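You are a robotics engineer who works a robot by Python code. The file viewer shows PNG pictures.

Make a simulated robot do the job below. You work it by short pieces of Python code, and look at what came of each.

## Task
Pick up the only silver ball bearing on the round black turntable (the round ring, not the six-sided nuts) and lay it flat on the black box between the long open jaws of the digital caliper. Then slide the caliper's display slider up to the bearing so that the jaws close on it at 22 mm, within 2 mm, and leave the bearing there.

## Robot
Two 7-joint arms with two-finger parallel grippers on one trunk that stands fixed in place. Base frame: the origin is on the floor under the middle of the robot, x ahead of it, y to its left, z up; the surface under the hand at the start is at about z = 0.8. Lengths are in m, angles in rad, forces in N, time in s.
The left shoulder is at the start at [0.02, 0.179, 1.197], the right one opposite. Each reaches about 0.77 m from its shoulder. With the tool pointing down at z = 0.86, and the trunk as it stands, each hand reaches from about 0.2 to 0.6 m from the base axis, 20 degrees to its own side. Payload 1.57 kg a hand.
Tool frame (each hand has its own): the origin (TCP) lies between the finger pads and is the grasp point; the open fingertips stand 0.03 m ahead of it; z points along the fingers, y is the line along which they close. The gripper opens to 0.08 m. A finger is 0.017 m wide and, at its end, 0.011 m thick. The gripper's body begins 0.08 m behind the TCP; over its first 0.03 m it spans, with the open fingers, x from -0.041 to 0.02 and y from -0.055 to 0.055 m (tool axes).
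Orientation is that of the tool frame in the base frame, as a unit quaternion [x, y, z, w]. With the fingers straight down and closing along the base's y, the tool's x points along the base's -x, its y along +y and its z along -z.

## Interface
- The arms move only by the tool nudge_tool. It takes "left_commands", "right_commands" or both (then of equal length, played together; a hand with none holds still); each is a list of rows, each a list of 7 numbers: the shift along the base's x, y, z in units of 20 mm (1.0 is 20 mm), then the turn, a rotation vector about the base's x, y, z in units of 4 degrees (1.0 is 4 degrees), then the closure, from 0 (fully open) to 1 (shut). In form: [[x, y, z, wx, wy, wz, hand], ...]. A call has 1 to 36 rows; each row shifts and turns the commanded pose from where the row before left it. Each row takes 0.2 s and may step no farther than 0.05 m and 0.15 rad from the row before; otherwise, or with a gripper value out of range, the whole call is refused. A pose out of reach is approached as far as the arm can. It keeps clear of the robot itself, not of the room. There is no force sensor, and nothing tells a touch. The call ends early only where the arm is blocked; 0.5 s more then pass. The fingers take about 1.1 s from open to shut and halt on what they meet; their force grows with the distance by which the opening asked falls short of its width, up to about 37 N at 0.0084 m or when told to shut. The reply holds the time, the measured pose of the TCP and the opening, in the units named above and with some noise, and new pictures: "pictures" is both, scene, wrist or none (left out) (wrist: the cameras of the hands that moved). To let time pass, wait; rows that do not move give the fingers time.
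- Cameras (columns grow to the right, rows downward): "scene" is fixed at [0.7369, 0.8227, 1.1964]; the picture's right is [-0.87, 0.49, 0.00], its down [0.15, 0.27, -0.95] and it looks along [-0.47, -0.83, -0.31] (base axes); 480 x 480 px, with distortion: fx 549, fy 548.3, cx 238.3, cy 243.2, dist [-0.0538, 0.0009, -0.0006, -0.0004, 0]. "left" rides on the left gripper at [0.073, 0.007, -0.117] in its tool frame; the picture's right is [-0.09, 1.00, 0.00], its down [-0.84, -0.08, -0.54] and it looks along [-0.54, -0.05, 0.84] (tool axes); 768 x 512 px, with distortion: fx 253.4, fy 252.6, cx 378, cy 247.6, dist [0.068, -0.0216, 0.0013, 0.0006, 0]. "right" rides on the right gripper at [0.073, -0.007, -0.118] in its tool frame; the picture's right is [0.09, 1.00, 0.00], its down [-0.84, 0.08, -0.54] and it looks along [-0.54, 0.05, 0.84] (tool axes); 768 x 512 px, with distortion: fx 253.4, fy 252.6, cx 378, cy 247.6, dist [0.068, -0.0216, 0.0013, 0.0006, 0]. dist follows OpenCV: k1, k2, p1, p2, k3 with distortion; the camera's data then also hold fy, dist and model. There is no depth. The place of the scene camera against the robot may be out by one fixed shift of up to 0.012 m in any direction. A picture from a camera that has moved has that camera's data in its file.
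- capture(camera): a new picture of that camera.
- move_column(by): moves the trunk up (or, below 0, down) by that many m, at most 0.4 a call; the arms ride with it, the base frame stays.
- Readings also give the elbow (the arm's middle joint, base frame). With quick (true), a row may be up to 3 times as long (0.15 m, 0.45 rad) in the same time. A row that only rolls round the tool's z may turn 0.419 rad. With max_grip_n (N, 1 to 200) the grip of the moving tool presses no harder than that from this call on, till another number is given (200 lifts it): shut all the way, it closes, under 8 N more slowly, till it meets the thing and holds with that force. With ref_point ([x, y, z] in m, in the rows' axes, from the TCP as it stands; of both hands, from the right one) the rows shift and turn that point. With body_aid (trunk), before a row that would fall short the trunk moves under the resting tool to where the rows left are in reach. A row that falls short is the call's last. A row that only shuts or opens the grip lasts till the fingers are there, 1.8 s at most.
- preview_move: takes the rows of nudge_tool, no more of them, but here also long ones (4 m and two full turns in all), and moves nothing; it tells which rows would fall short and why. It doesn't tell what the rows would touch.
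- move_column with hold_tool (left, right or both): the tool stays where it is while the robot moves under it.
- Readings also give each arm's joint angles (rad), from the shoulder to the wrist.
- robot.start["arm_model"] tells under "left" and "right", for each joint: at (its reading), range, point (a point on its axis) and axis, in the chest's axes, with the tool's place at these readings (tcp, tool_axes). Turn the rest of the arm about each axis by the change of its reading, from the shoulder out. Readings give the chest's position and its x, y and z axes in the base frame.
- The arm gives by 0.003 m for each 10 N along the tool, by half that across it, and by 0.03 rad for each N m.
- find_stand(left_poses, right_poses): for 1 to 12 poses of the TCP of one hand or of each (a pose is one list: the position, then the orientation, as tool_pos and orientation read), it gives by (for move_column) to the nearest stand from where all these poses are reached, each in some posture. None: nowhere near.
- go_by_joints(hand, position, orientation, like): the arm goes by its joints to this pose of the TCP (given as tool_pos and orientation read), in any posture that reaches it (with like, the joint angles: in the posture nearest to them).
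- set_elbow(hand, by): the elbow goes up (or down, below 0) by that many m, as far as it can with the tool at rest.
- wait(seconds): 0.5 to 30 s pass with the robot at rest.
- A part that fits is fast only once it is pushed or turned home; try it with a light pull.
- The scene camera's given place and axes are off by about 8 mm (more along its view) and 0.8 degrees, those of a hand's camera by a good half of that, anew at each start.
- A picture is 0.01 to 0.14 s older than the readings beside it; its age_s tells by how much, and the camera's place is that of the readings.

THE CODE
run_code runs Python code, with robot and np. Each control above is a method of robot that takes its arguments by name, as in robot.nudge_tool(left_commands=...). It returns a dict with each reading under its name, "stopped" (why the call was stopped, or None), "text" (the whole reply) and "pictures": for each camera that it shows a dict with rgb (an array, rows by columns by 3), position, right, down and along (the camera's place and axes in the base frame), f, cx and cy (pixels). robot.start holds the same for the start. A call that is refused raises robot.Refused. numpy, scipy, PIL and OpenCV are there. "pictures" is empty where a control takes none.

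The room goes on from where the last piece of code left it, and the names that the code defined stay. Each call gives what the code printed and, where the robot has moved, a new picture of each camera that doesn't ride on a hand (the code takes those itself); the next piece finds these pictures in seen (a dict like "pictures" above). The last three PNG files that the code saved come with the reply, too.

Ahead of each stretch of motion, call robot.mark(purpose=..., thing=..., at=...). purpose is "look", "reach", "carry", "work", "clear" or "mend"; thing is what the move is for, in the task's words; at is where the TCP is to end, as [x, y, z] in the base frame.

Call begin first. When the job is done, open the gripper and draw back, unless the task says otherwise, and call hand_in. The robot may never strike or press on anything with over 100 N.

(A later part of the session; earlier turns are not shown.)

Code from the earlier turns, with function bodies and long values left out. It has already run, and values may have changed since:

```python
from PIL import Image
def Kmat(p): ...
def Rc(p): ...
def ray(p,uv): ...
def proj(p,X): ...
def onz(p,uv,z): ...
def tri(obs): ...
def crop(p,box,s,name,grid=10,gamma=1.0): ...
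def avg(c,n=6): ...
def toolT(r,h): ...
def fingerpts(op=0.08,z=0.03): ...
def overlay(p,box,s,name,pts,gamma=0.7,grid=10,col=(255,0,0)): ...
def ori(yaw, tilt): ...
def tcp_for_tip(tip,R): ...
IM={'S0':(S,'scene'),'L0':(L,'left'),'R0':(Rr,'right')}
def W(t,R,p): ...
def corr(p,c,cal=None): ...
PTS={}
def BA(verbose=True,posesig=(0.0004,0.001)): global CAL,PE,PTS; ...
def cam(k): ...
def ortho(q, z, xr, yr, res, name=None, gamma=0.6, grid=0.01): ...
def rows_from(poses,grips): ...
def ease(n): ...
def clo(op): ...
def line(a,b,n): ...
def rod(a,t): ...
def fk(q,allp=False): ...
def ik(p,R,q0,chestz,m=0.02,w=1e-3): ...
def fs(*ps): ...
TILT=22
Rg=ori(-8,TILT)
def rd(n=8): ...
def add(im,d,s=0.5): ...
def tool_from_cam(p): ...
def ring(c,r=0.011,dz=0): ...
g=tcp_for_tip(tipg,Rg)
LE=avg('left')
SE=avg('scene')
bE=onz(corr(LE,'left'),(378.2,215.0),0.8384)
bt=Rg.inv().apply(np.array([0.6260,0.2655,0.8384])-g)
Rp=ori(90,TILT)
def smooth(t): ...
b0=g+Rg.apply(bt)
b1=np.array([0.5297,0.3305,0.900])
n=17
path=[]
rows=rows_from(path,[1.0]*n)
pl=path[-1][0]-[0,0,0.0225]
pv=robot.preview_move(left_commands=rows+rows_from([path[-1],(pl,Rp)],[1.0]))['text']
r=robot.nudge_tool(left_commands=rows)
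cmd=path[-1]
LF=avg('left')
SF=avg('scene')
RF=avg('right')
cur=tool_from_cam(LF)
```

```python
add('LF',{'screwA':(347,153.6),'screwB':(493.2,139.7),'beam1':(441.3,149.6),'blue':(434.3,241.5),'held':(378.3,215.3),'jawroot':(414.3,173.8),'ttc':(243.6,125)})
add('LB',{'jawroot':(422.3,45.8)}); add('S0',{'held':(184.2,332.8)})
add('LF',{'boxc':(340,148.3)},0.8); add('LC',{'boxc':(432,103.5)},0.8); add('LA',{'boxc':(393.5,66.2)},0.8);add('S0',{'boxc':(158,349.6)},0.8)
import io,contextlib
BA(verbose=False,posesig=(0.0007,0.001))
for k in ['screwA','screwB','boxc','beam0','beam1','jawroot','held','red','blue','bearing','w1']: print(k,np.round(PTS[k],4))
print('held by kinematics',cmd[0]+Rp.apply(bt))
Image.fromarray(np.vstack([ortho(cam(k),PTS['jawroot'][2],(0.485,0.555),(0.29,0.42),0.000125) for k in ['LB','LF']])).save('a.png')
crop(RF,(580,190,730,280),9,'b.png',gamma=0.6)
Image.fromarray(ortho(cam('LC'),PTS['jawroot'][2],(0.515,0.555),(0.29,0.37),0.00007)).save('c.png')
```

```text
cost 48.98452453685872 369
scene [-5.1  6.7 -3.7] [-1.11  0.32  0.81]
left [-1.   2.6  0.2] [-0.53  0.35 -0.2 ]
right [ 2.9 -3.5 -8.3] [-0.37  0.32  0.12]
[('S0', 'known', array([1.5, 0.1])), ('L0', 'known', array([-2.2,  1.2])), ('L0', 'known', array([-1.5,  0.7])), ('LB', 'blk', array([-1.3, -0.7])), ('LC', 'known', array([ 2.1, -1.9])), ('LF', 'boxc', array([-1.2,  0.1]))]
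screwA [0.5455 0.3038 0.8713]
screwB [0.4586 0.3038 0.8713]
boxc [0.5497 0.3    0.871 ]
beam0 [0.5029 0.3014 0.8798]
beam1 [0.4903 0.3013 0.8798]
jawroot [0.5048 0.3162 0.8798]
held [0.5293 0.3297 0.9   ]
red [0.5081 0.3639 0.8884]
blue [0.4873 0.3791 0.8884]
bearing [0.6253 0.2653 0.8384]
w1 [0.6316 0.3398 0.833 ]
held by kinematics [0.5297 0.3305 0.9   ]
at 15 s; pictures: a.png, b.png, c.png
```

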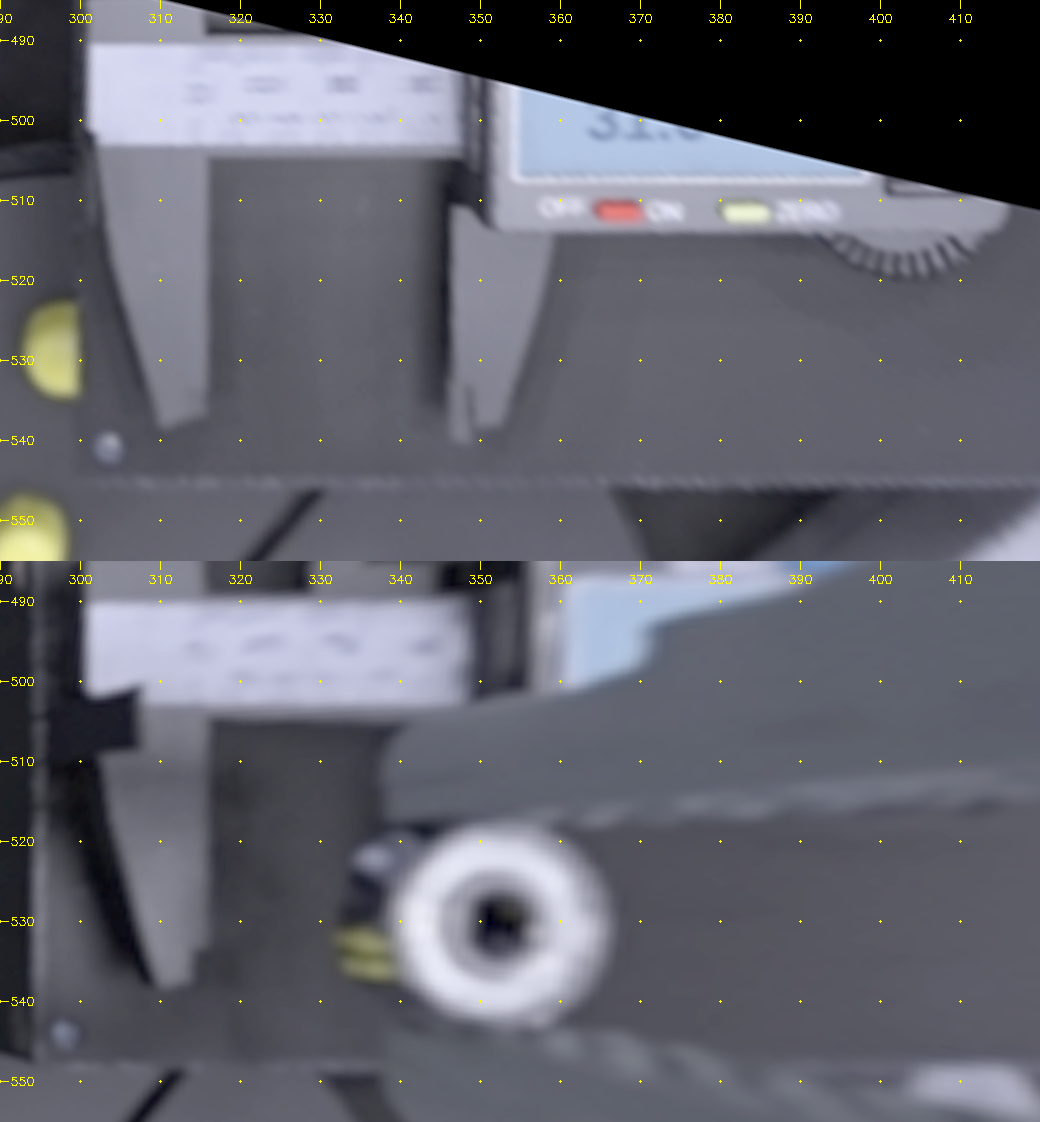

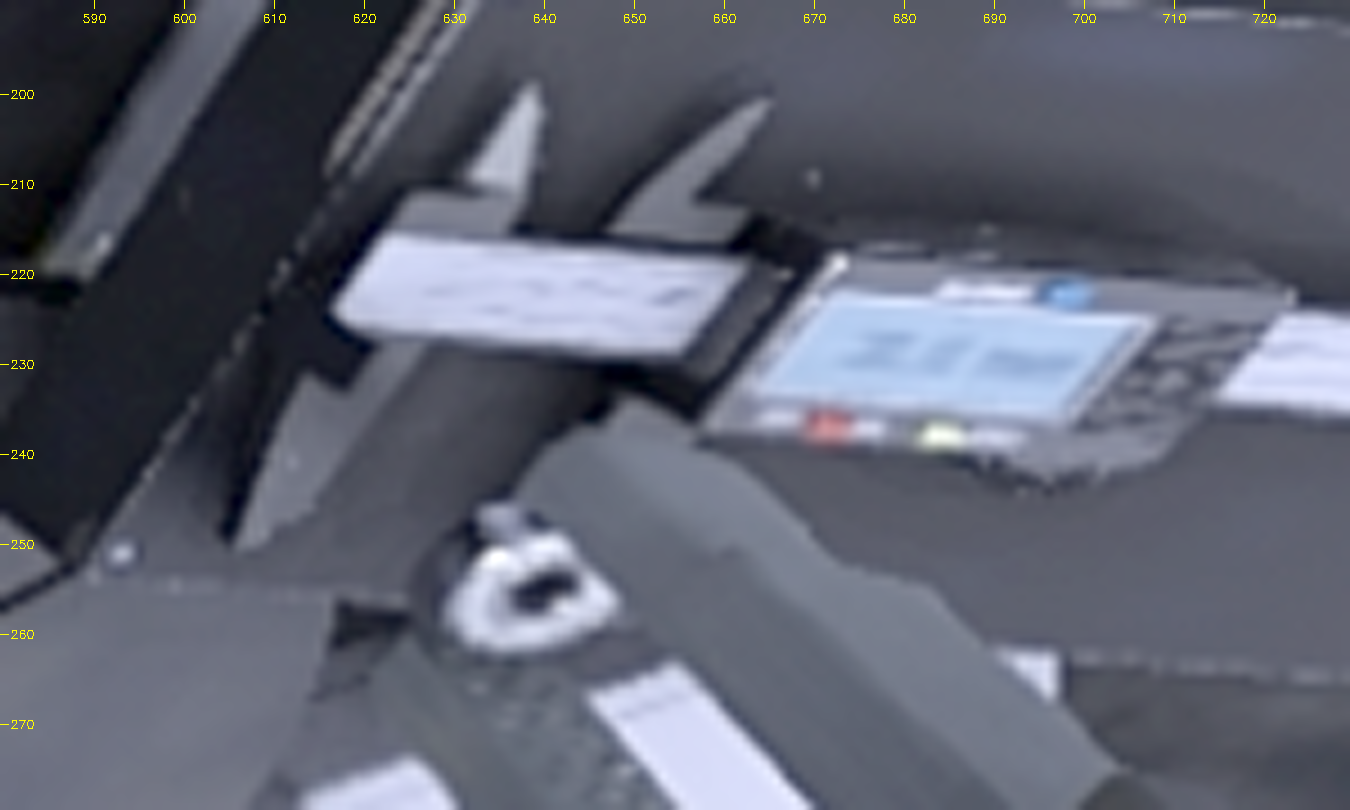

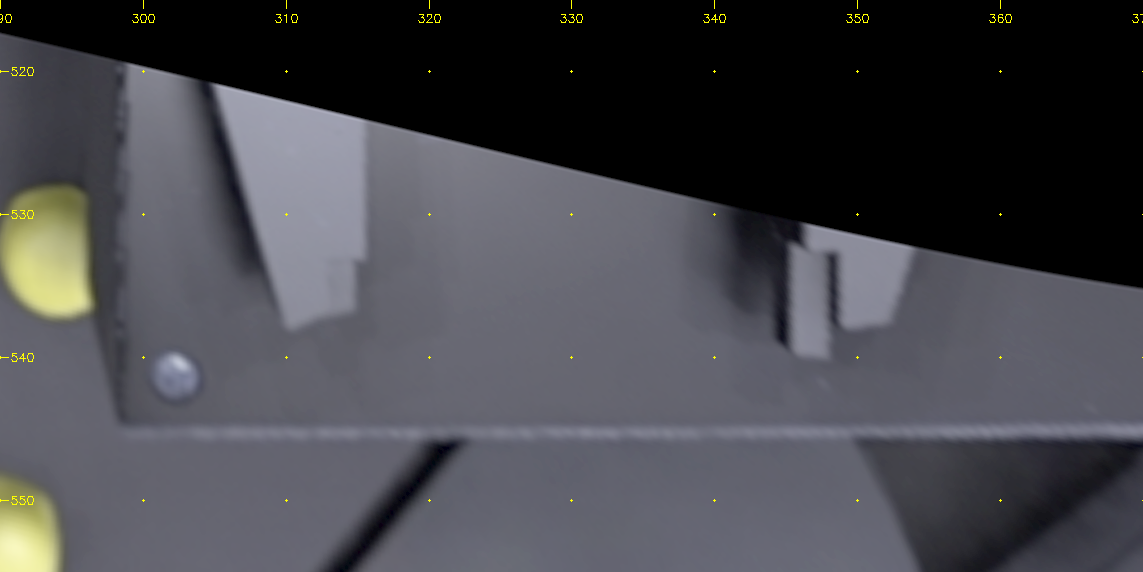

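```python
pl=cmd[0]+np.array([0.0001,0.0003,-0.0224])
rows=rows_from(line(cmd,(pl,Rp),6),[1.0]*6)
robot.mark(purpose='carry',thing='silver ball bearing',at=[float(x) for x in pl])
r=robot.nudge_tool(left_commands=rows); print(r['text']); stG=r; cmd=(pl,Rp)
LG=avg('left'); IM['LG']=(LG,'left'); SG=avg('scene'); RG=avg('right')
cur=tool_from_cam(LG); print(cmd[0],cur[0],np.degrees((cur[1]*Rp.inv()).as_rotvec()))
crop(LG,(310,130,490,270),8,'a.png',gamma=0.7)
crop(SG,(155,310,235,380),14,'b.png',gamma=0.6)
crop(RG,(580,200,690,280),11,'c.png',gamma=0.6)
```

```text
clock: 16.2
left_tool_pos: [0.53, 0.3222, 0.903]
left_orientation: [-0.694, 0.694, 0.136, 0.135]
left_opening: 0.0212
left_joint angles: [1.506, 0.623, -1.452, 1.045, 1.127, -1.765, 1.946]
left_elbow: [0.2731, 0.3291, 1.0871]
right_tool_pos: [0.462, 0.0104, 1.0336]
right_orientation: [0.0, 1.0, 0.0, -0.001]
right_opening: 0.0801
right_joint angles: [1.74, 0.147, -1.319, 1.152, -1.525, 1.89, -2.108]
right_elbow: [0.3068, -0.1969, 1.1576]
left joints allow a turn about the tool's z of: [4.887, -1.047]
trunk travel left (down, up): [-0.154, 0.416]
chest position: [0.0002, -0.0015, 1.1016]
chest axes: [[1.0, 0.0, 0.0001], [0.0, 1.0, 0.0001], [-0.0001, -0.0001, 1.0]]
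[0.52960195 0.32243397 0.90261552] [0.52867324 0.32237547 0.9032425 ] [ 0.14284517 -0.08702341 -0.02582502]
at 16 s; pictures: scene, a.png, b.png, c.png
```

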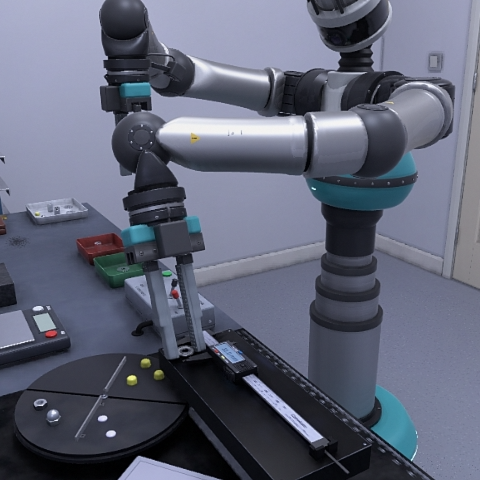

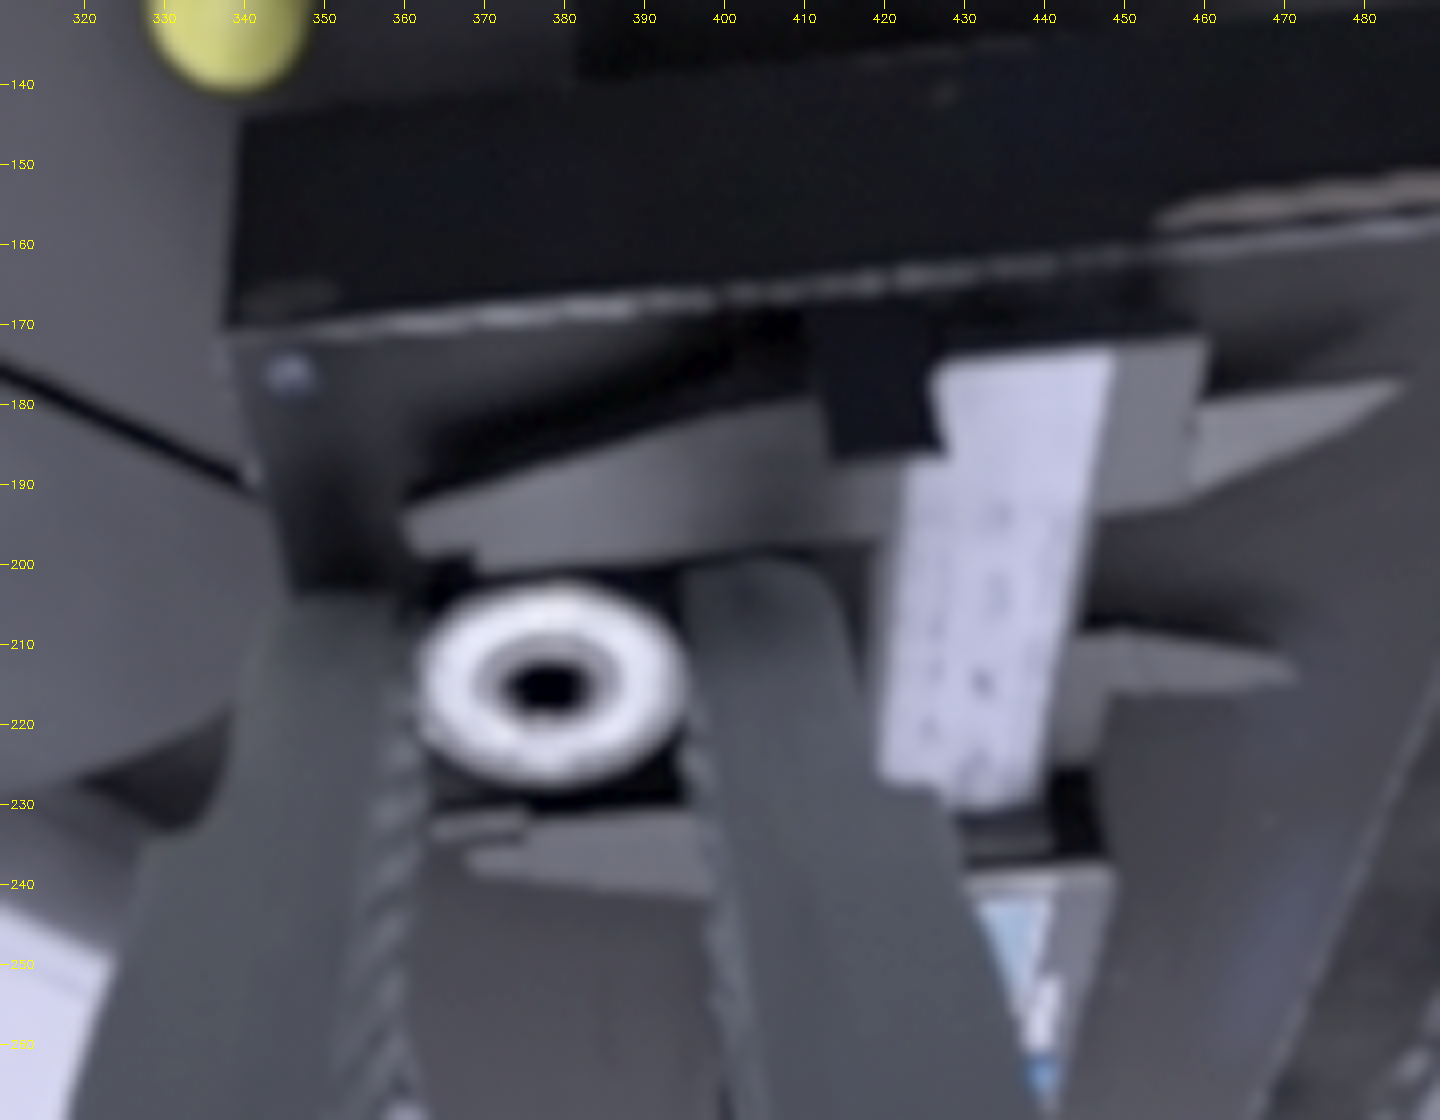

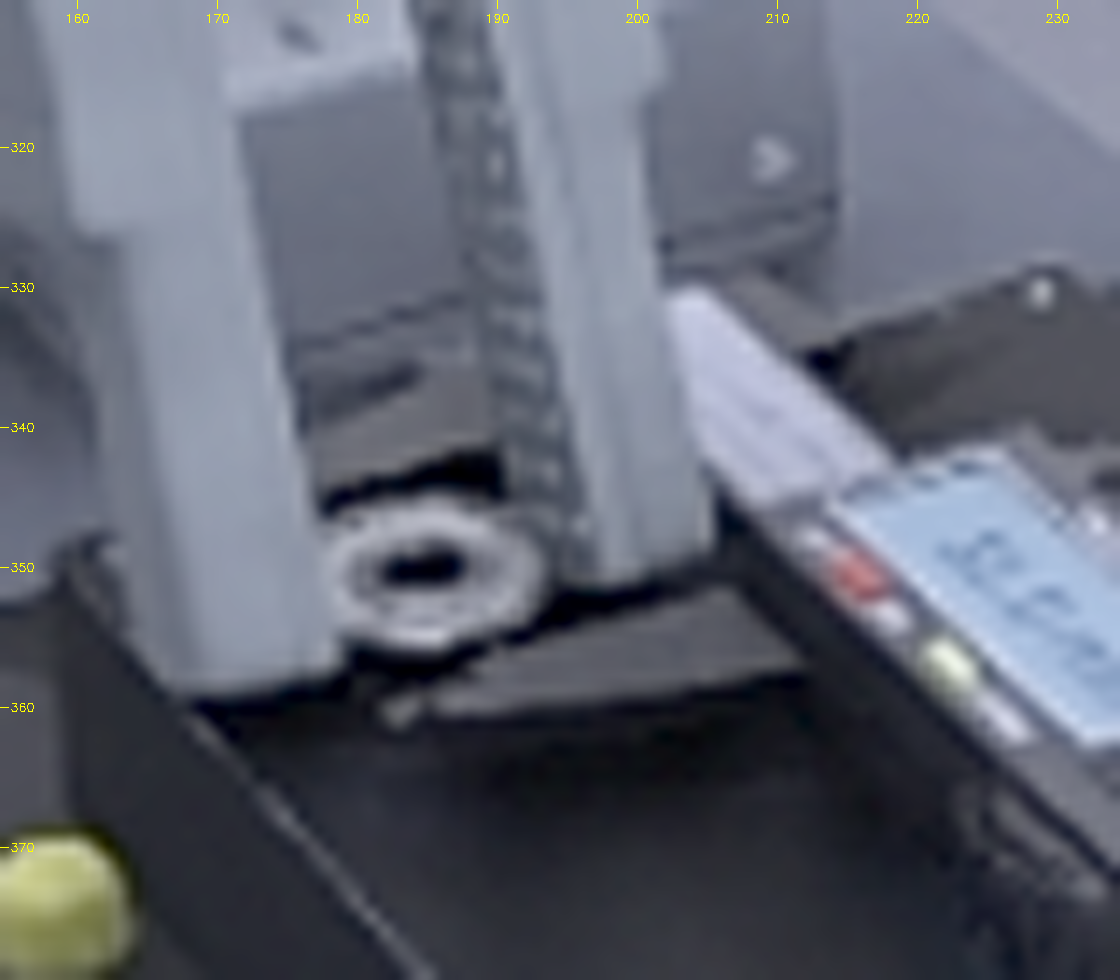

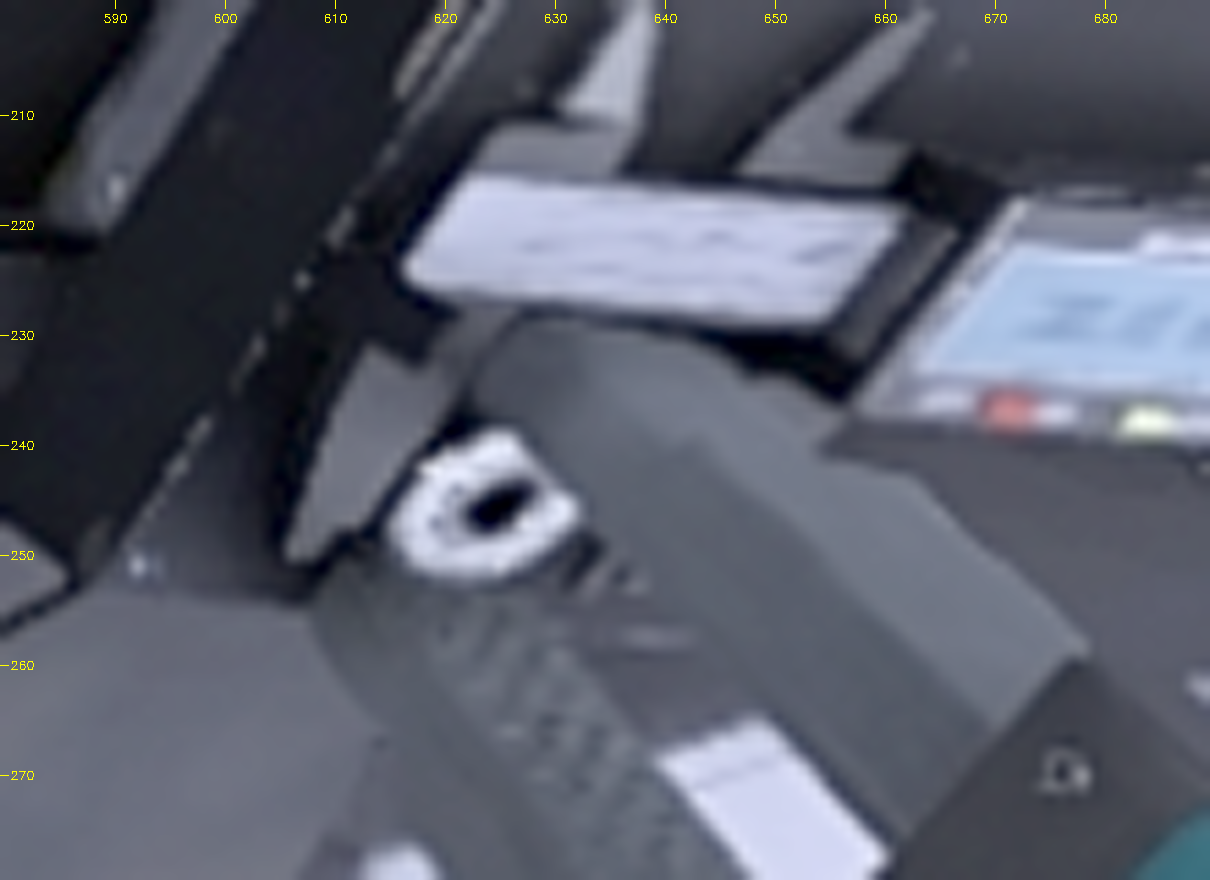

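```python
add('LG',{'screwA':(345.8,176.3),'beam1':(448.7,173.3),'blue':(439.6,263.7),'held2':(378.3,215.1),'jawroot':(419.5,197.2),'boxc':(337.5,171)})
add('S0',{'held2':(184.6,350.3)})
BA(verbose=False,posesig=(0.0007,0.001))
for k in ['screwA','boxc','beam1','jawroot','held','held2','red','blue']: print(k,np.round(PTS[k],4))
q=cam('S0')
print('rear top',[np.round(onz(q,uv,0.8878),4) for uv in [(235.3,373.5),(256.5,366.2)]],'beam at rear',[np.round(onz(q,uv,0.8798),4) for uv in [(241.8,377),(252.5,373.3)]])
Image.fromarray(np.vstack([ortho(cam(k),0.8878,(0.47,0.53),(0.33,0.45),0.000125) for k in ['S0','RB']])).save('a.png')
Image.fromarray(np.vstack([ortho(cam(k),0.8798,(0.47,0.53),(0.33,0.45),0.000125) for k in ['S0','RB']])).save('b.png')
```

```text
cost 51.23737348520927 389
scene [-4.8  6.5 -3.6] [-1.12  0.3   0.79]
left [-1.1  2.6 -0.1] [-0.52  0.37 -0.2 ]
right [ 2.9 -3.5 -8.3] [-0.36  0.35  0.12]
[('S0', 'known', array([1.3, 0.1])), ('S0', 'known', array([-1.1,  0.1])), ('L0', 'known', array([-2.3,  1.4])), ('L0', 'known', array([-1.6,  0.8])), ('LA', 'boxc', array([-0.1, -1.1])), ('LB', 'blk', array([-1.3, -0.7])), ('RB', 'beam1', array([-1.1,  0. ])), ('LC', 'known', array([ 2.1, -1.8]))]
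screwA [0.5453 0.3039 0.8715]
boxc [0.5493 0.3001 0.8714]
beam1 [0.4902 0.3014 0.8798]
jawroot [0.5046 0.3163 0.88  ]
held [0.5291 0.3299 0.9001]
held2 [0.5294 0.3303 0.8786]
red [0.508  0.3641 0.8885]
blue [0.4871 0.3793 0.8886]
rear top [array([0.5117, 0.4125, 0.8878]), array([0.4864, 0.412 , 0.8878])] beam at rear [array([0.5031, 0.4107, 0.8798]), array([0.4903, 0.4105, 0.8798])]
at 16 s; pictures: a.png, b.png
```

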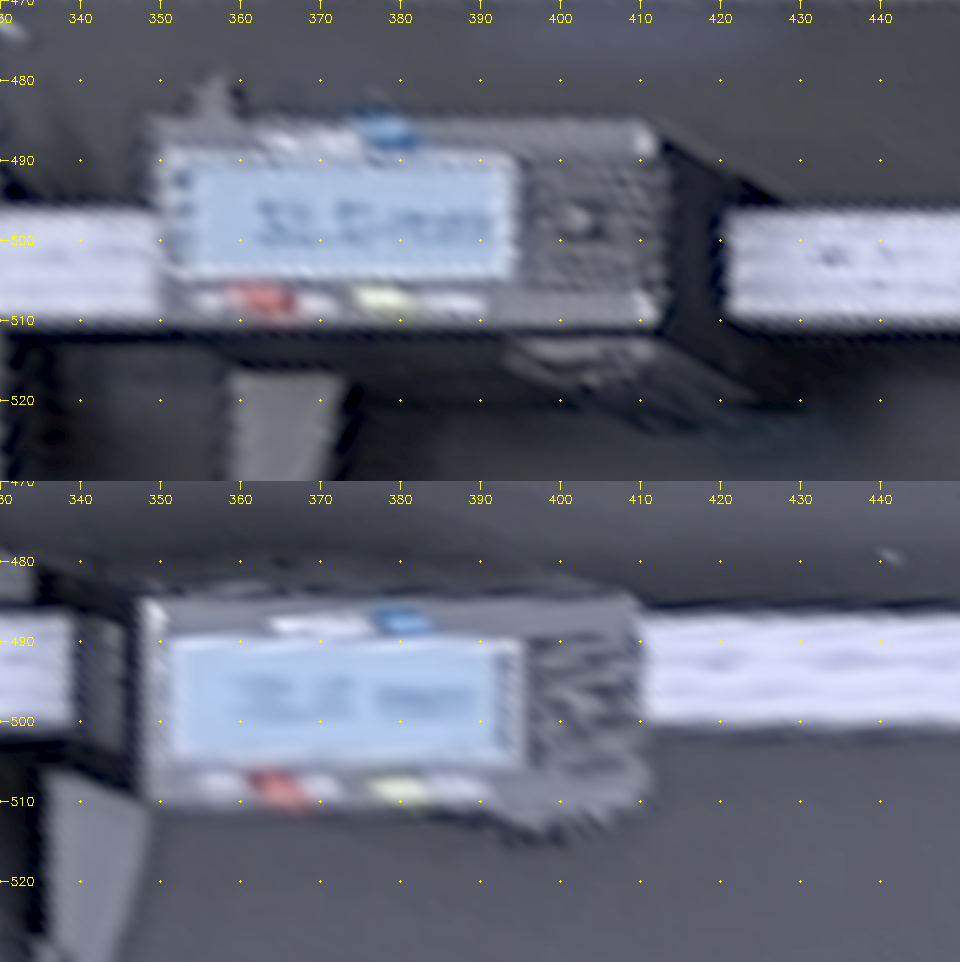

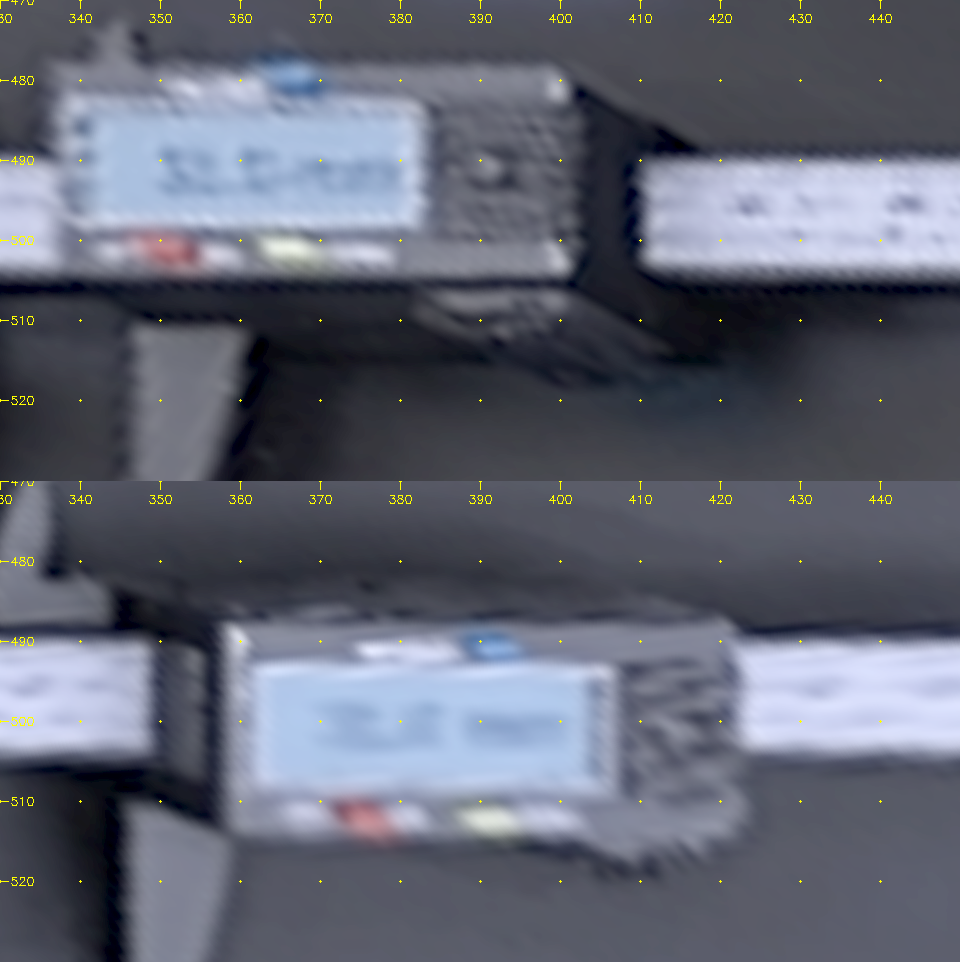

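```python
OPEN=clo(0.0257)
ct=np.array([0.0085,0,0.03])   # the fingertips' lower edge, which will push
Rs=ori(90,8)
c0=cmd[0]+Rp.apply(ct); c1=np.array([0.4972,0.4185,0.8829]); print(c0)
# lift straight out
lift=[(cmd[0]+np.array([0,0,dz]),Rp) for dz in [0,0.003,0.011,0.021]]
n=10; arc=[]
for i in range(1,n+1):
    t=i/n; s=smooth(t/0.8)
    pc=c0+(c1-c0)*s
    pc[2]=np.interp(i,[0,1,2,3,5,6,7,8,9,10],[0,c0[2]+0.029,0.906,0.908,0.908,0.906,0.901,0.893,0.886,c1[2]])
    R=ori(90,TILT+(8-TILT)*s); arc.append((pc-R.apply(ct),R)); print(np.round(pc,4))
rows1=[[0,0,0,0,0,0,OPEN]]+rows_from(lift,[OPEN]*3)
rows2=rows_from([lift[-1]]+arc,[OPEN,0.8,0.9]+[1.0]*7)
endp=arc[-1][0]+np.array([0,-0.017,0])
pv=robot.preview_move(left_commands=rows1+rows2+rows_from([arc[-1],(endp,Rs)],[1.0]))['text']; print(pv)
if 'every row' in pv:
    robot.mark(purpose='clear',thing='silver ball bearing',at=[float(x) for x in lift[-1][0]])
    r=robot.nudge_tool(left_commands=[rows1[0]]); print(r['left_opening'],r['stopped'])
    LH=avg('left',3); crop(LH,(310,130,490,270),8,'a.png',gamma=0.7)
```

```text
[0.52960195 0.3257911  0.87161584]
[0.5282 0.3298 0.9006]
[0.5245 0.3403 0.906 ]
[0.5193 0.3551 0.908 ]
[0.5134 0.3721 0.908 ]
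[0.5075 0.3892 0.908 ]
[0.5023 0.404  0.906 ]
[0.4986 0.4145 0.901 ]
[0.4972 0.4185 0.893 ]
[0.4972 0.4185 0.886 ]
[0.4972 0.4185 0.8829]
every row is in reach
0.0262 None
at 17 s; pictures: scene, a.png
```

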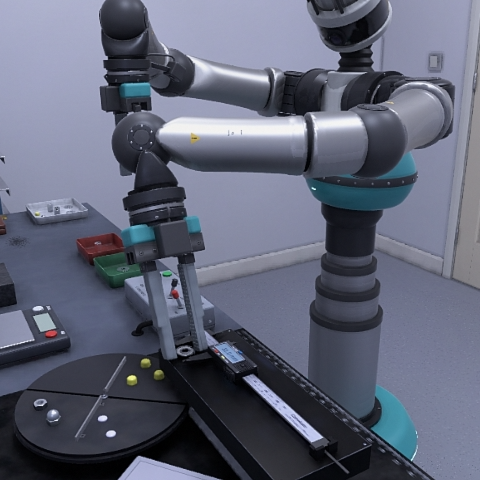

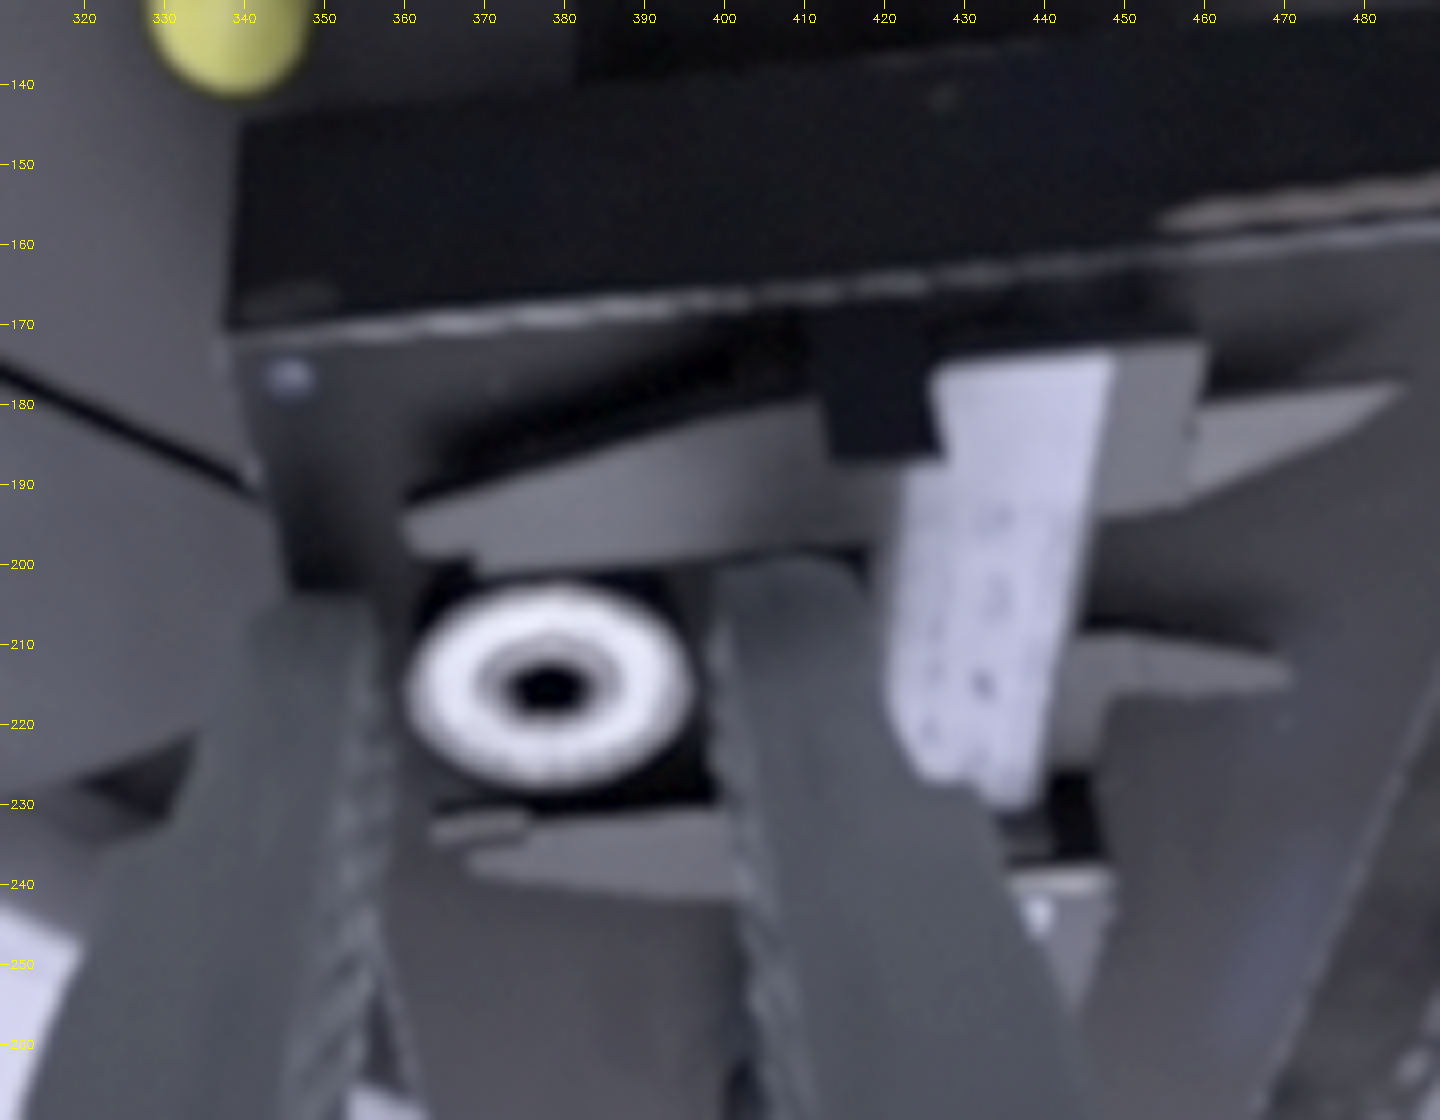

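```python
robot.mark(purpose='reach',thing="caliper's display slider",at=[float(x) for x in arc[-1][0]])
r=robot.nudge_tool(left_commands=rows1[1:]+rows2); print(r['text']); stI=r; cmd=arc[-1]
LI=avg('left'); IM['LI']=(LI,'left'); SI=avg('scene'); RI=avg('right')
cur=tool_from_cam(LI); print(cmd[0],cur[0],np.degrees((cur[1]*Rs.inv()).as_rotvec()))
crop(LI,(240,0,520,260),5,'a.png',gamma=0.7)
crop(SI,(160,320,290,410),10,'b.png',gamma=0.6)
crop(RI,(590,195,768,280),8,'c.png',gamma=0.6)
```

```text
clock: 19.8
left_tool_pos: [0.4969, 0.4224, 0.9131]
left_orientation: [-0.704, 0.707, 0.05, 0.049]
left_opening: 0.0003
left_joint angles: [1.485, 0.867, -1.304, 0.951, 1.267, -1.712, 1.614]
left_elbow: [0.2273, 0.3832, 1.0912]
right_tool_pos: [0.4622, 0.0104, 1.0336]
right_orientation: [0.0, 1.0, 0.0, -0.001]
right_opening: 0.0801
right_joint angles: [1.74, 0.147, -1.319, 1.152, -1.525, 1.89, -2.108]
right_elbow: [0.3081, -0.1958, 1.1598]
left joints allow a turn about the tool's z of: [4.538, -1.396]
trunk travel left (down, up): [-0.154, 0.416]
chest position: [0.0003, -0.0014, 1.1016]
chest axes: [[1.0, 0.0, 0.0], [0.0, 1.0, 0.0], [0.0, 0.0, 1.0]]
[0.4972     0.42274209 0.91379101] [0.49605356 0.42255508 0.91255415] [-0.0028859   0.08156857 -0.06687613]
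at 20 s; pictures: scene, a.png, b.png, c.png
```

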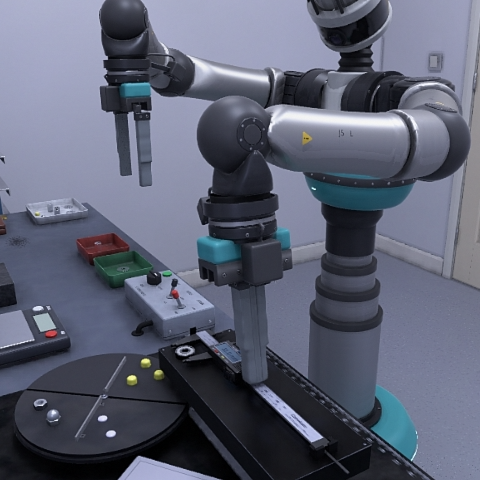

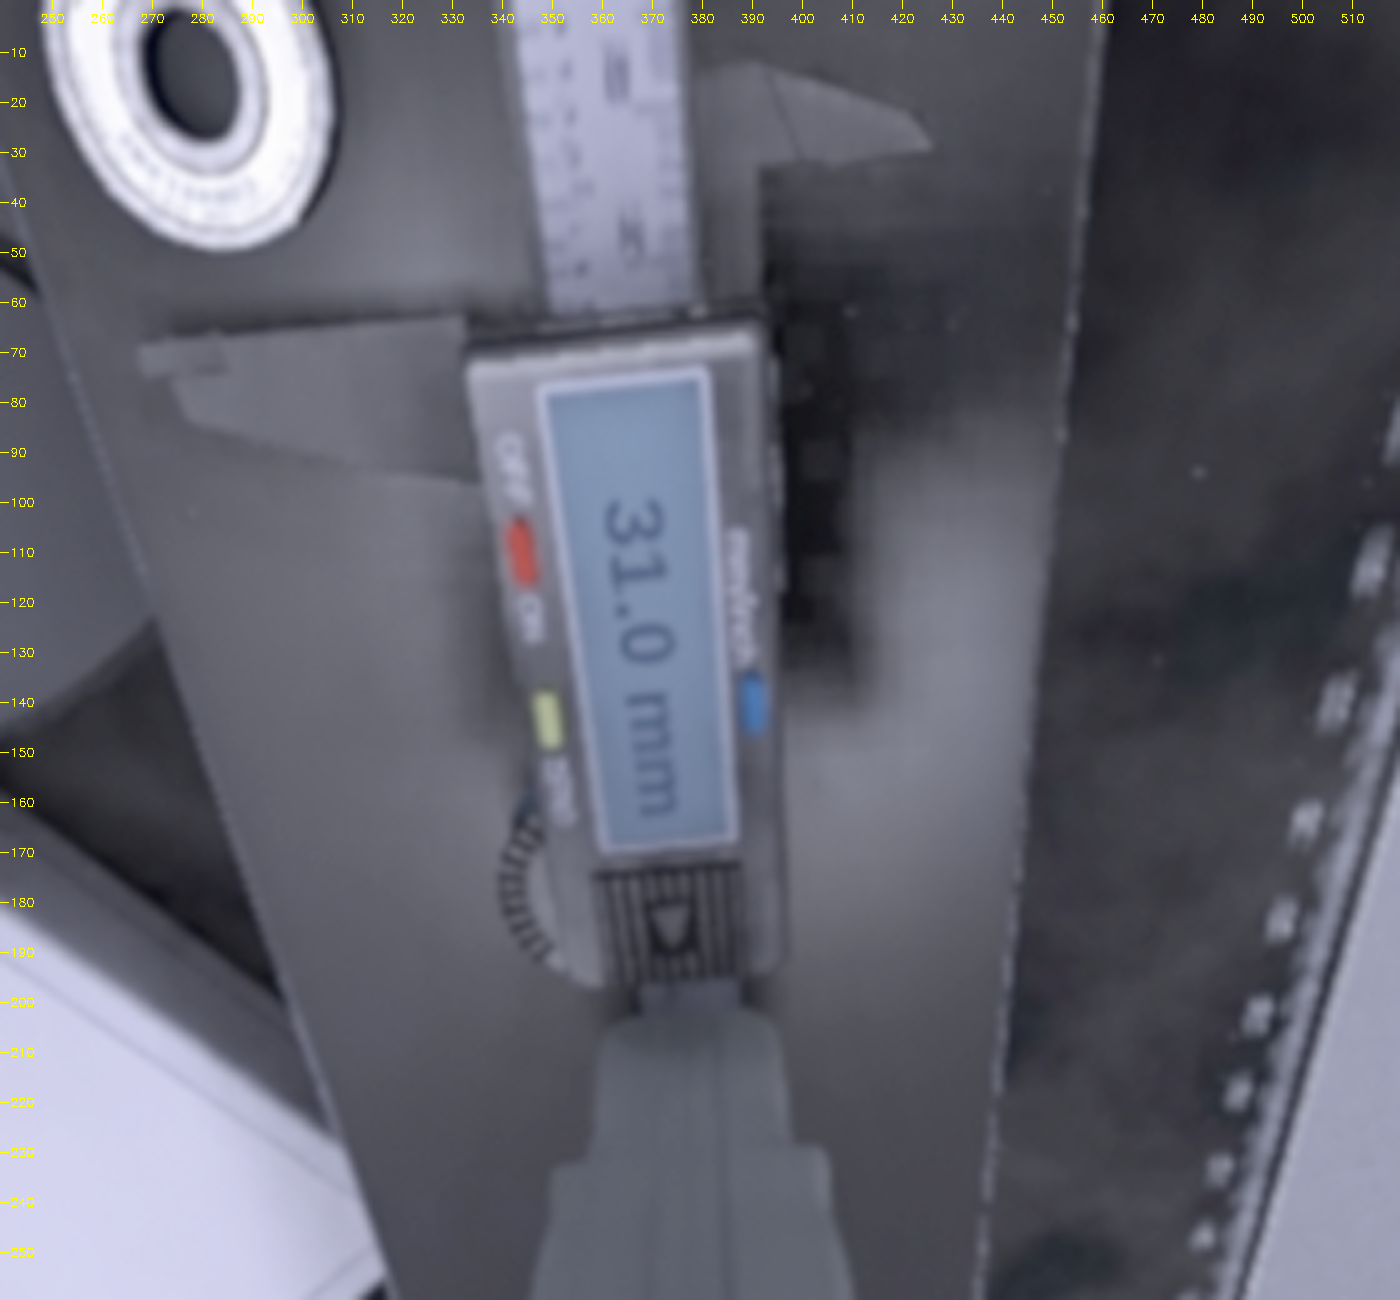

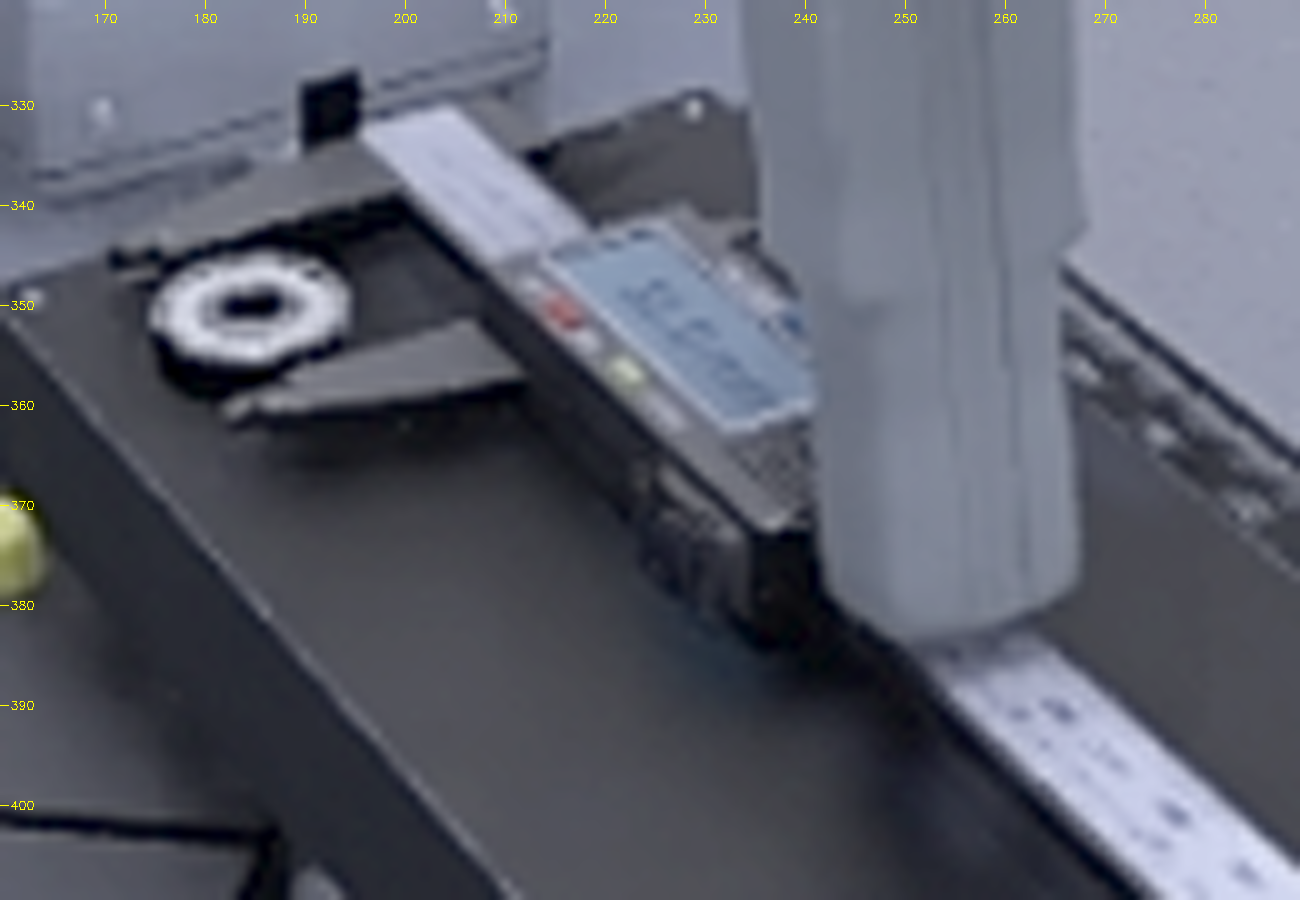

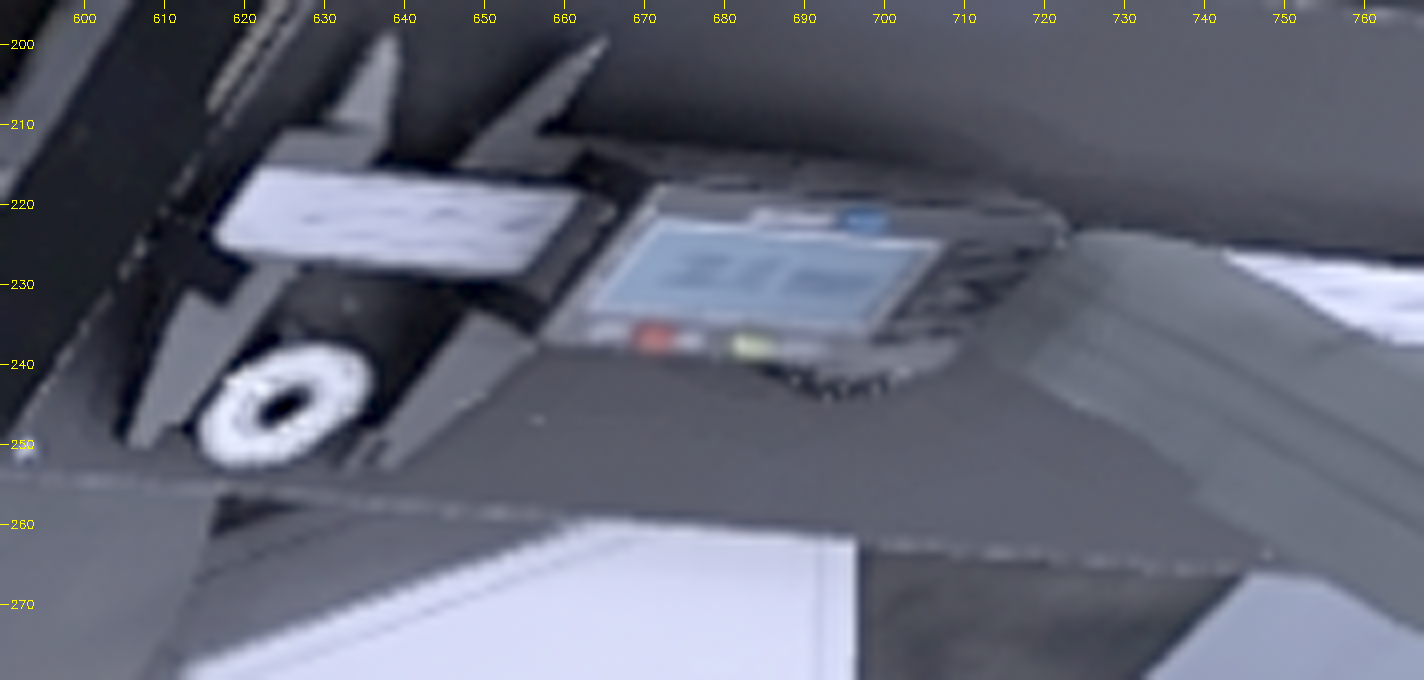

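```python
endp=cmd[0]+np.array([0,-0.0161,0])
rows=rows_from(line(cmd,(endp,Rs),9),[1.0]*9)
robot.mark(purpose='work',thing="caliper's display slider",at=[float(x) for x in endp])
r=robot.nudge_tool(left_commands=rows); print(r['text']); stJ=r; cmd=(endp,Rs)
LJ=avg('left'); SJ=avg('scene'); RJ=avg('right')
cur=tool_from_cam(LJ); print(cmd[0],cur[0],np.degrees((cur[1]*Rs.inv()).as_rotvec()))
crop(LJ,(240,0,520,260),5,'a.png',gamma=0.7)
crop(SJ,(160,320,290,410),10,'b.png',gamma=0.6)
crop(RJ,(590,195,768,280),8,'c.png',gamma=0.6)
```

```text
clock: 21.8
left_tool_pos: [0.4967, 0.408, 0.9139]
left_orientation: [-0.705, 0.706, 0.05, 0.05]
left_opening: 0.0003
left_joint angles: [1.464, 0.869, -1.302, 1.016, 1.271, -1.712, 1.677]
left_elbow: [0.2244, 0.3805, 1.0897]
right_tool_pos: [0.4621, 0.0106, 1.0336]
right_orientation: [0.0, 1.0, 0.0, -0.001]
right_opening: 0.0801
right_joint angles: [1.728, 0.152, -1.323, 1.166, -1.531, 1.88, -2.103]
right_elbow: [0.3077, -0.1986, 1.1612]
left joints allow a turn about the tool's z of: [4.712, -1.396]
trunk travel left (down, up): [-0.154, 0.416]
chest position: [-0.0003, 0.0017, 1.1081]
chest axes: [[1.0, 0.0, 0.0], [0.0, 1.0, -0.0002], [0.0, 0.0002, 1.0]]
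[0.4972     0.40664209 0.91379101] [0.4951962  0.40877953 0.91291603] [ 0.22755673  0.05632127 -0.06409086]
at 22 s; pictures: scene, a.png, b.png, c.png
```

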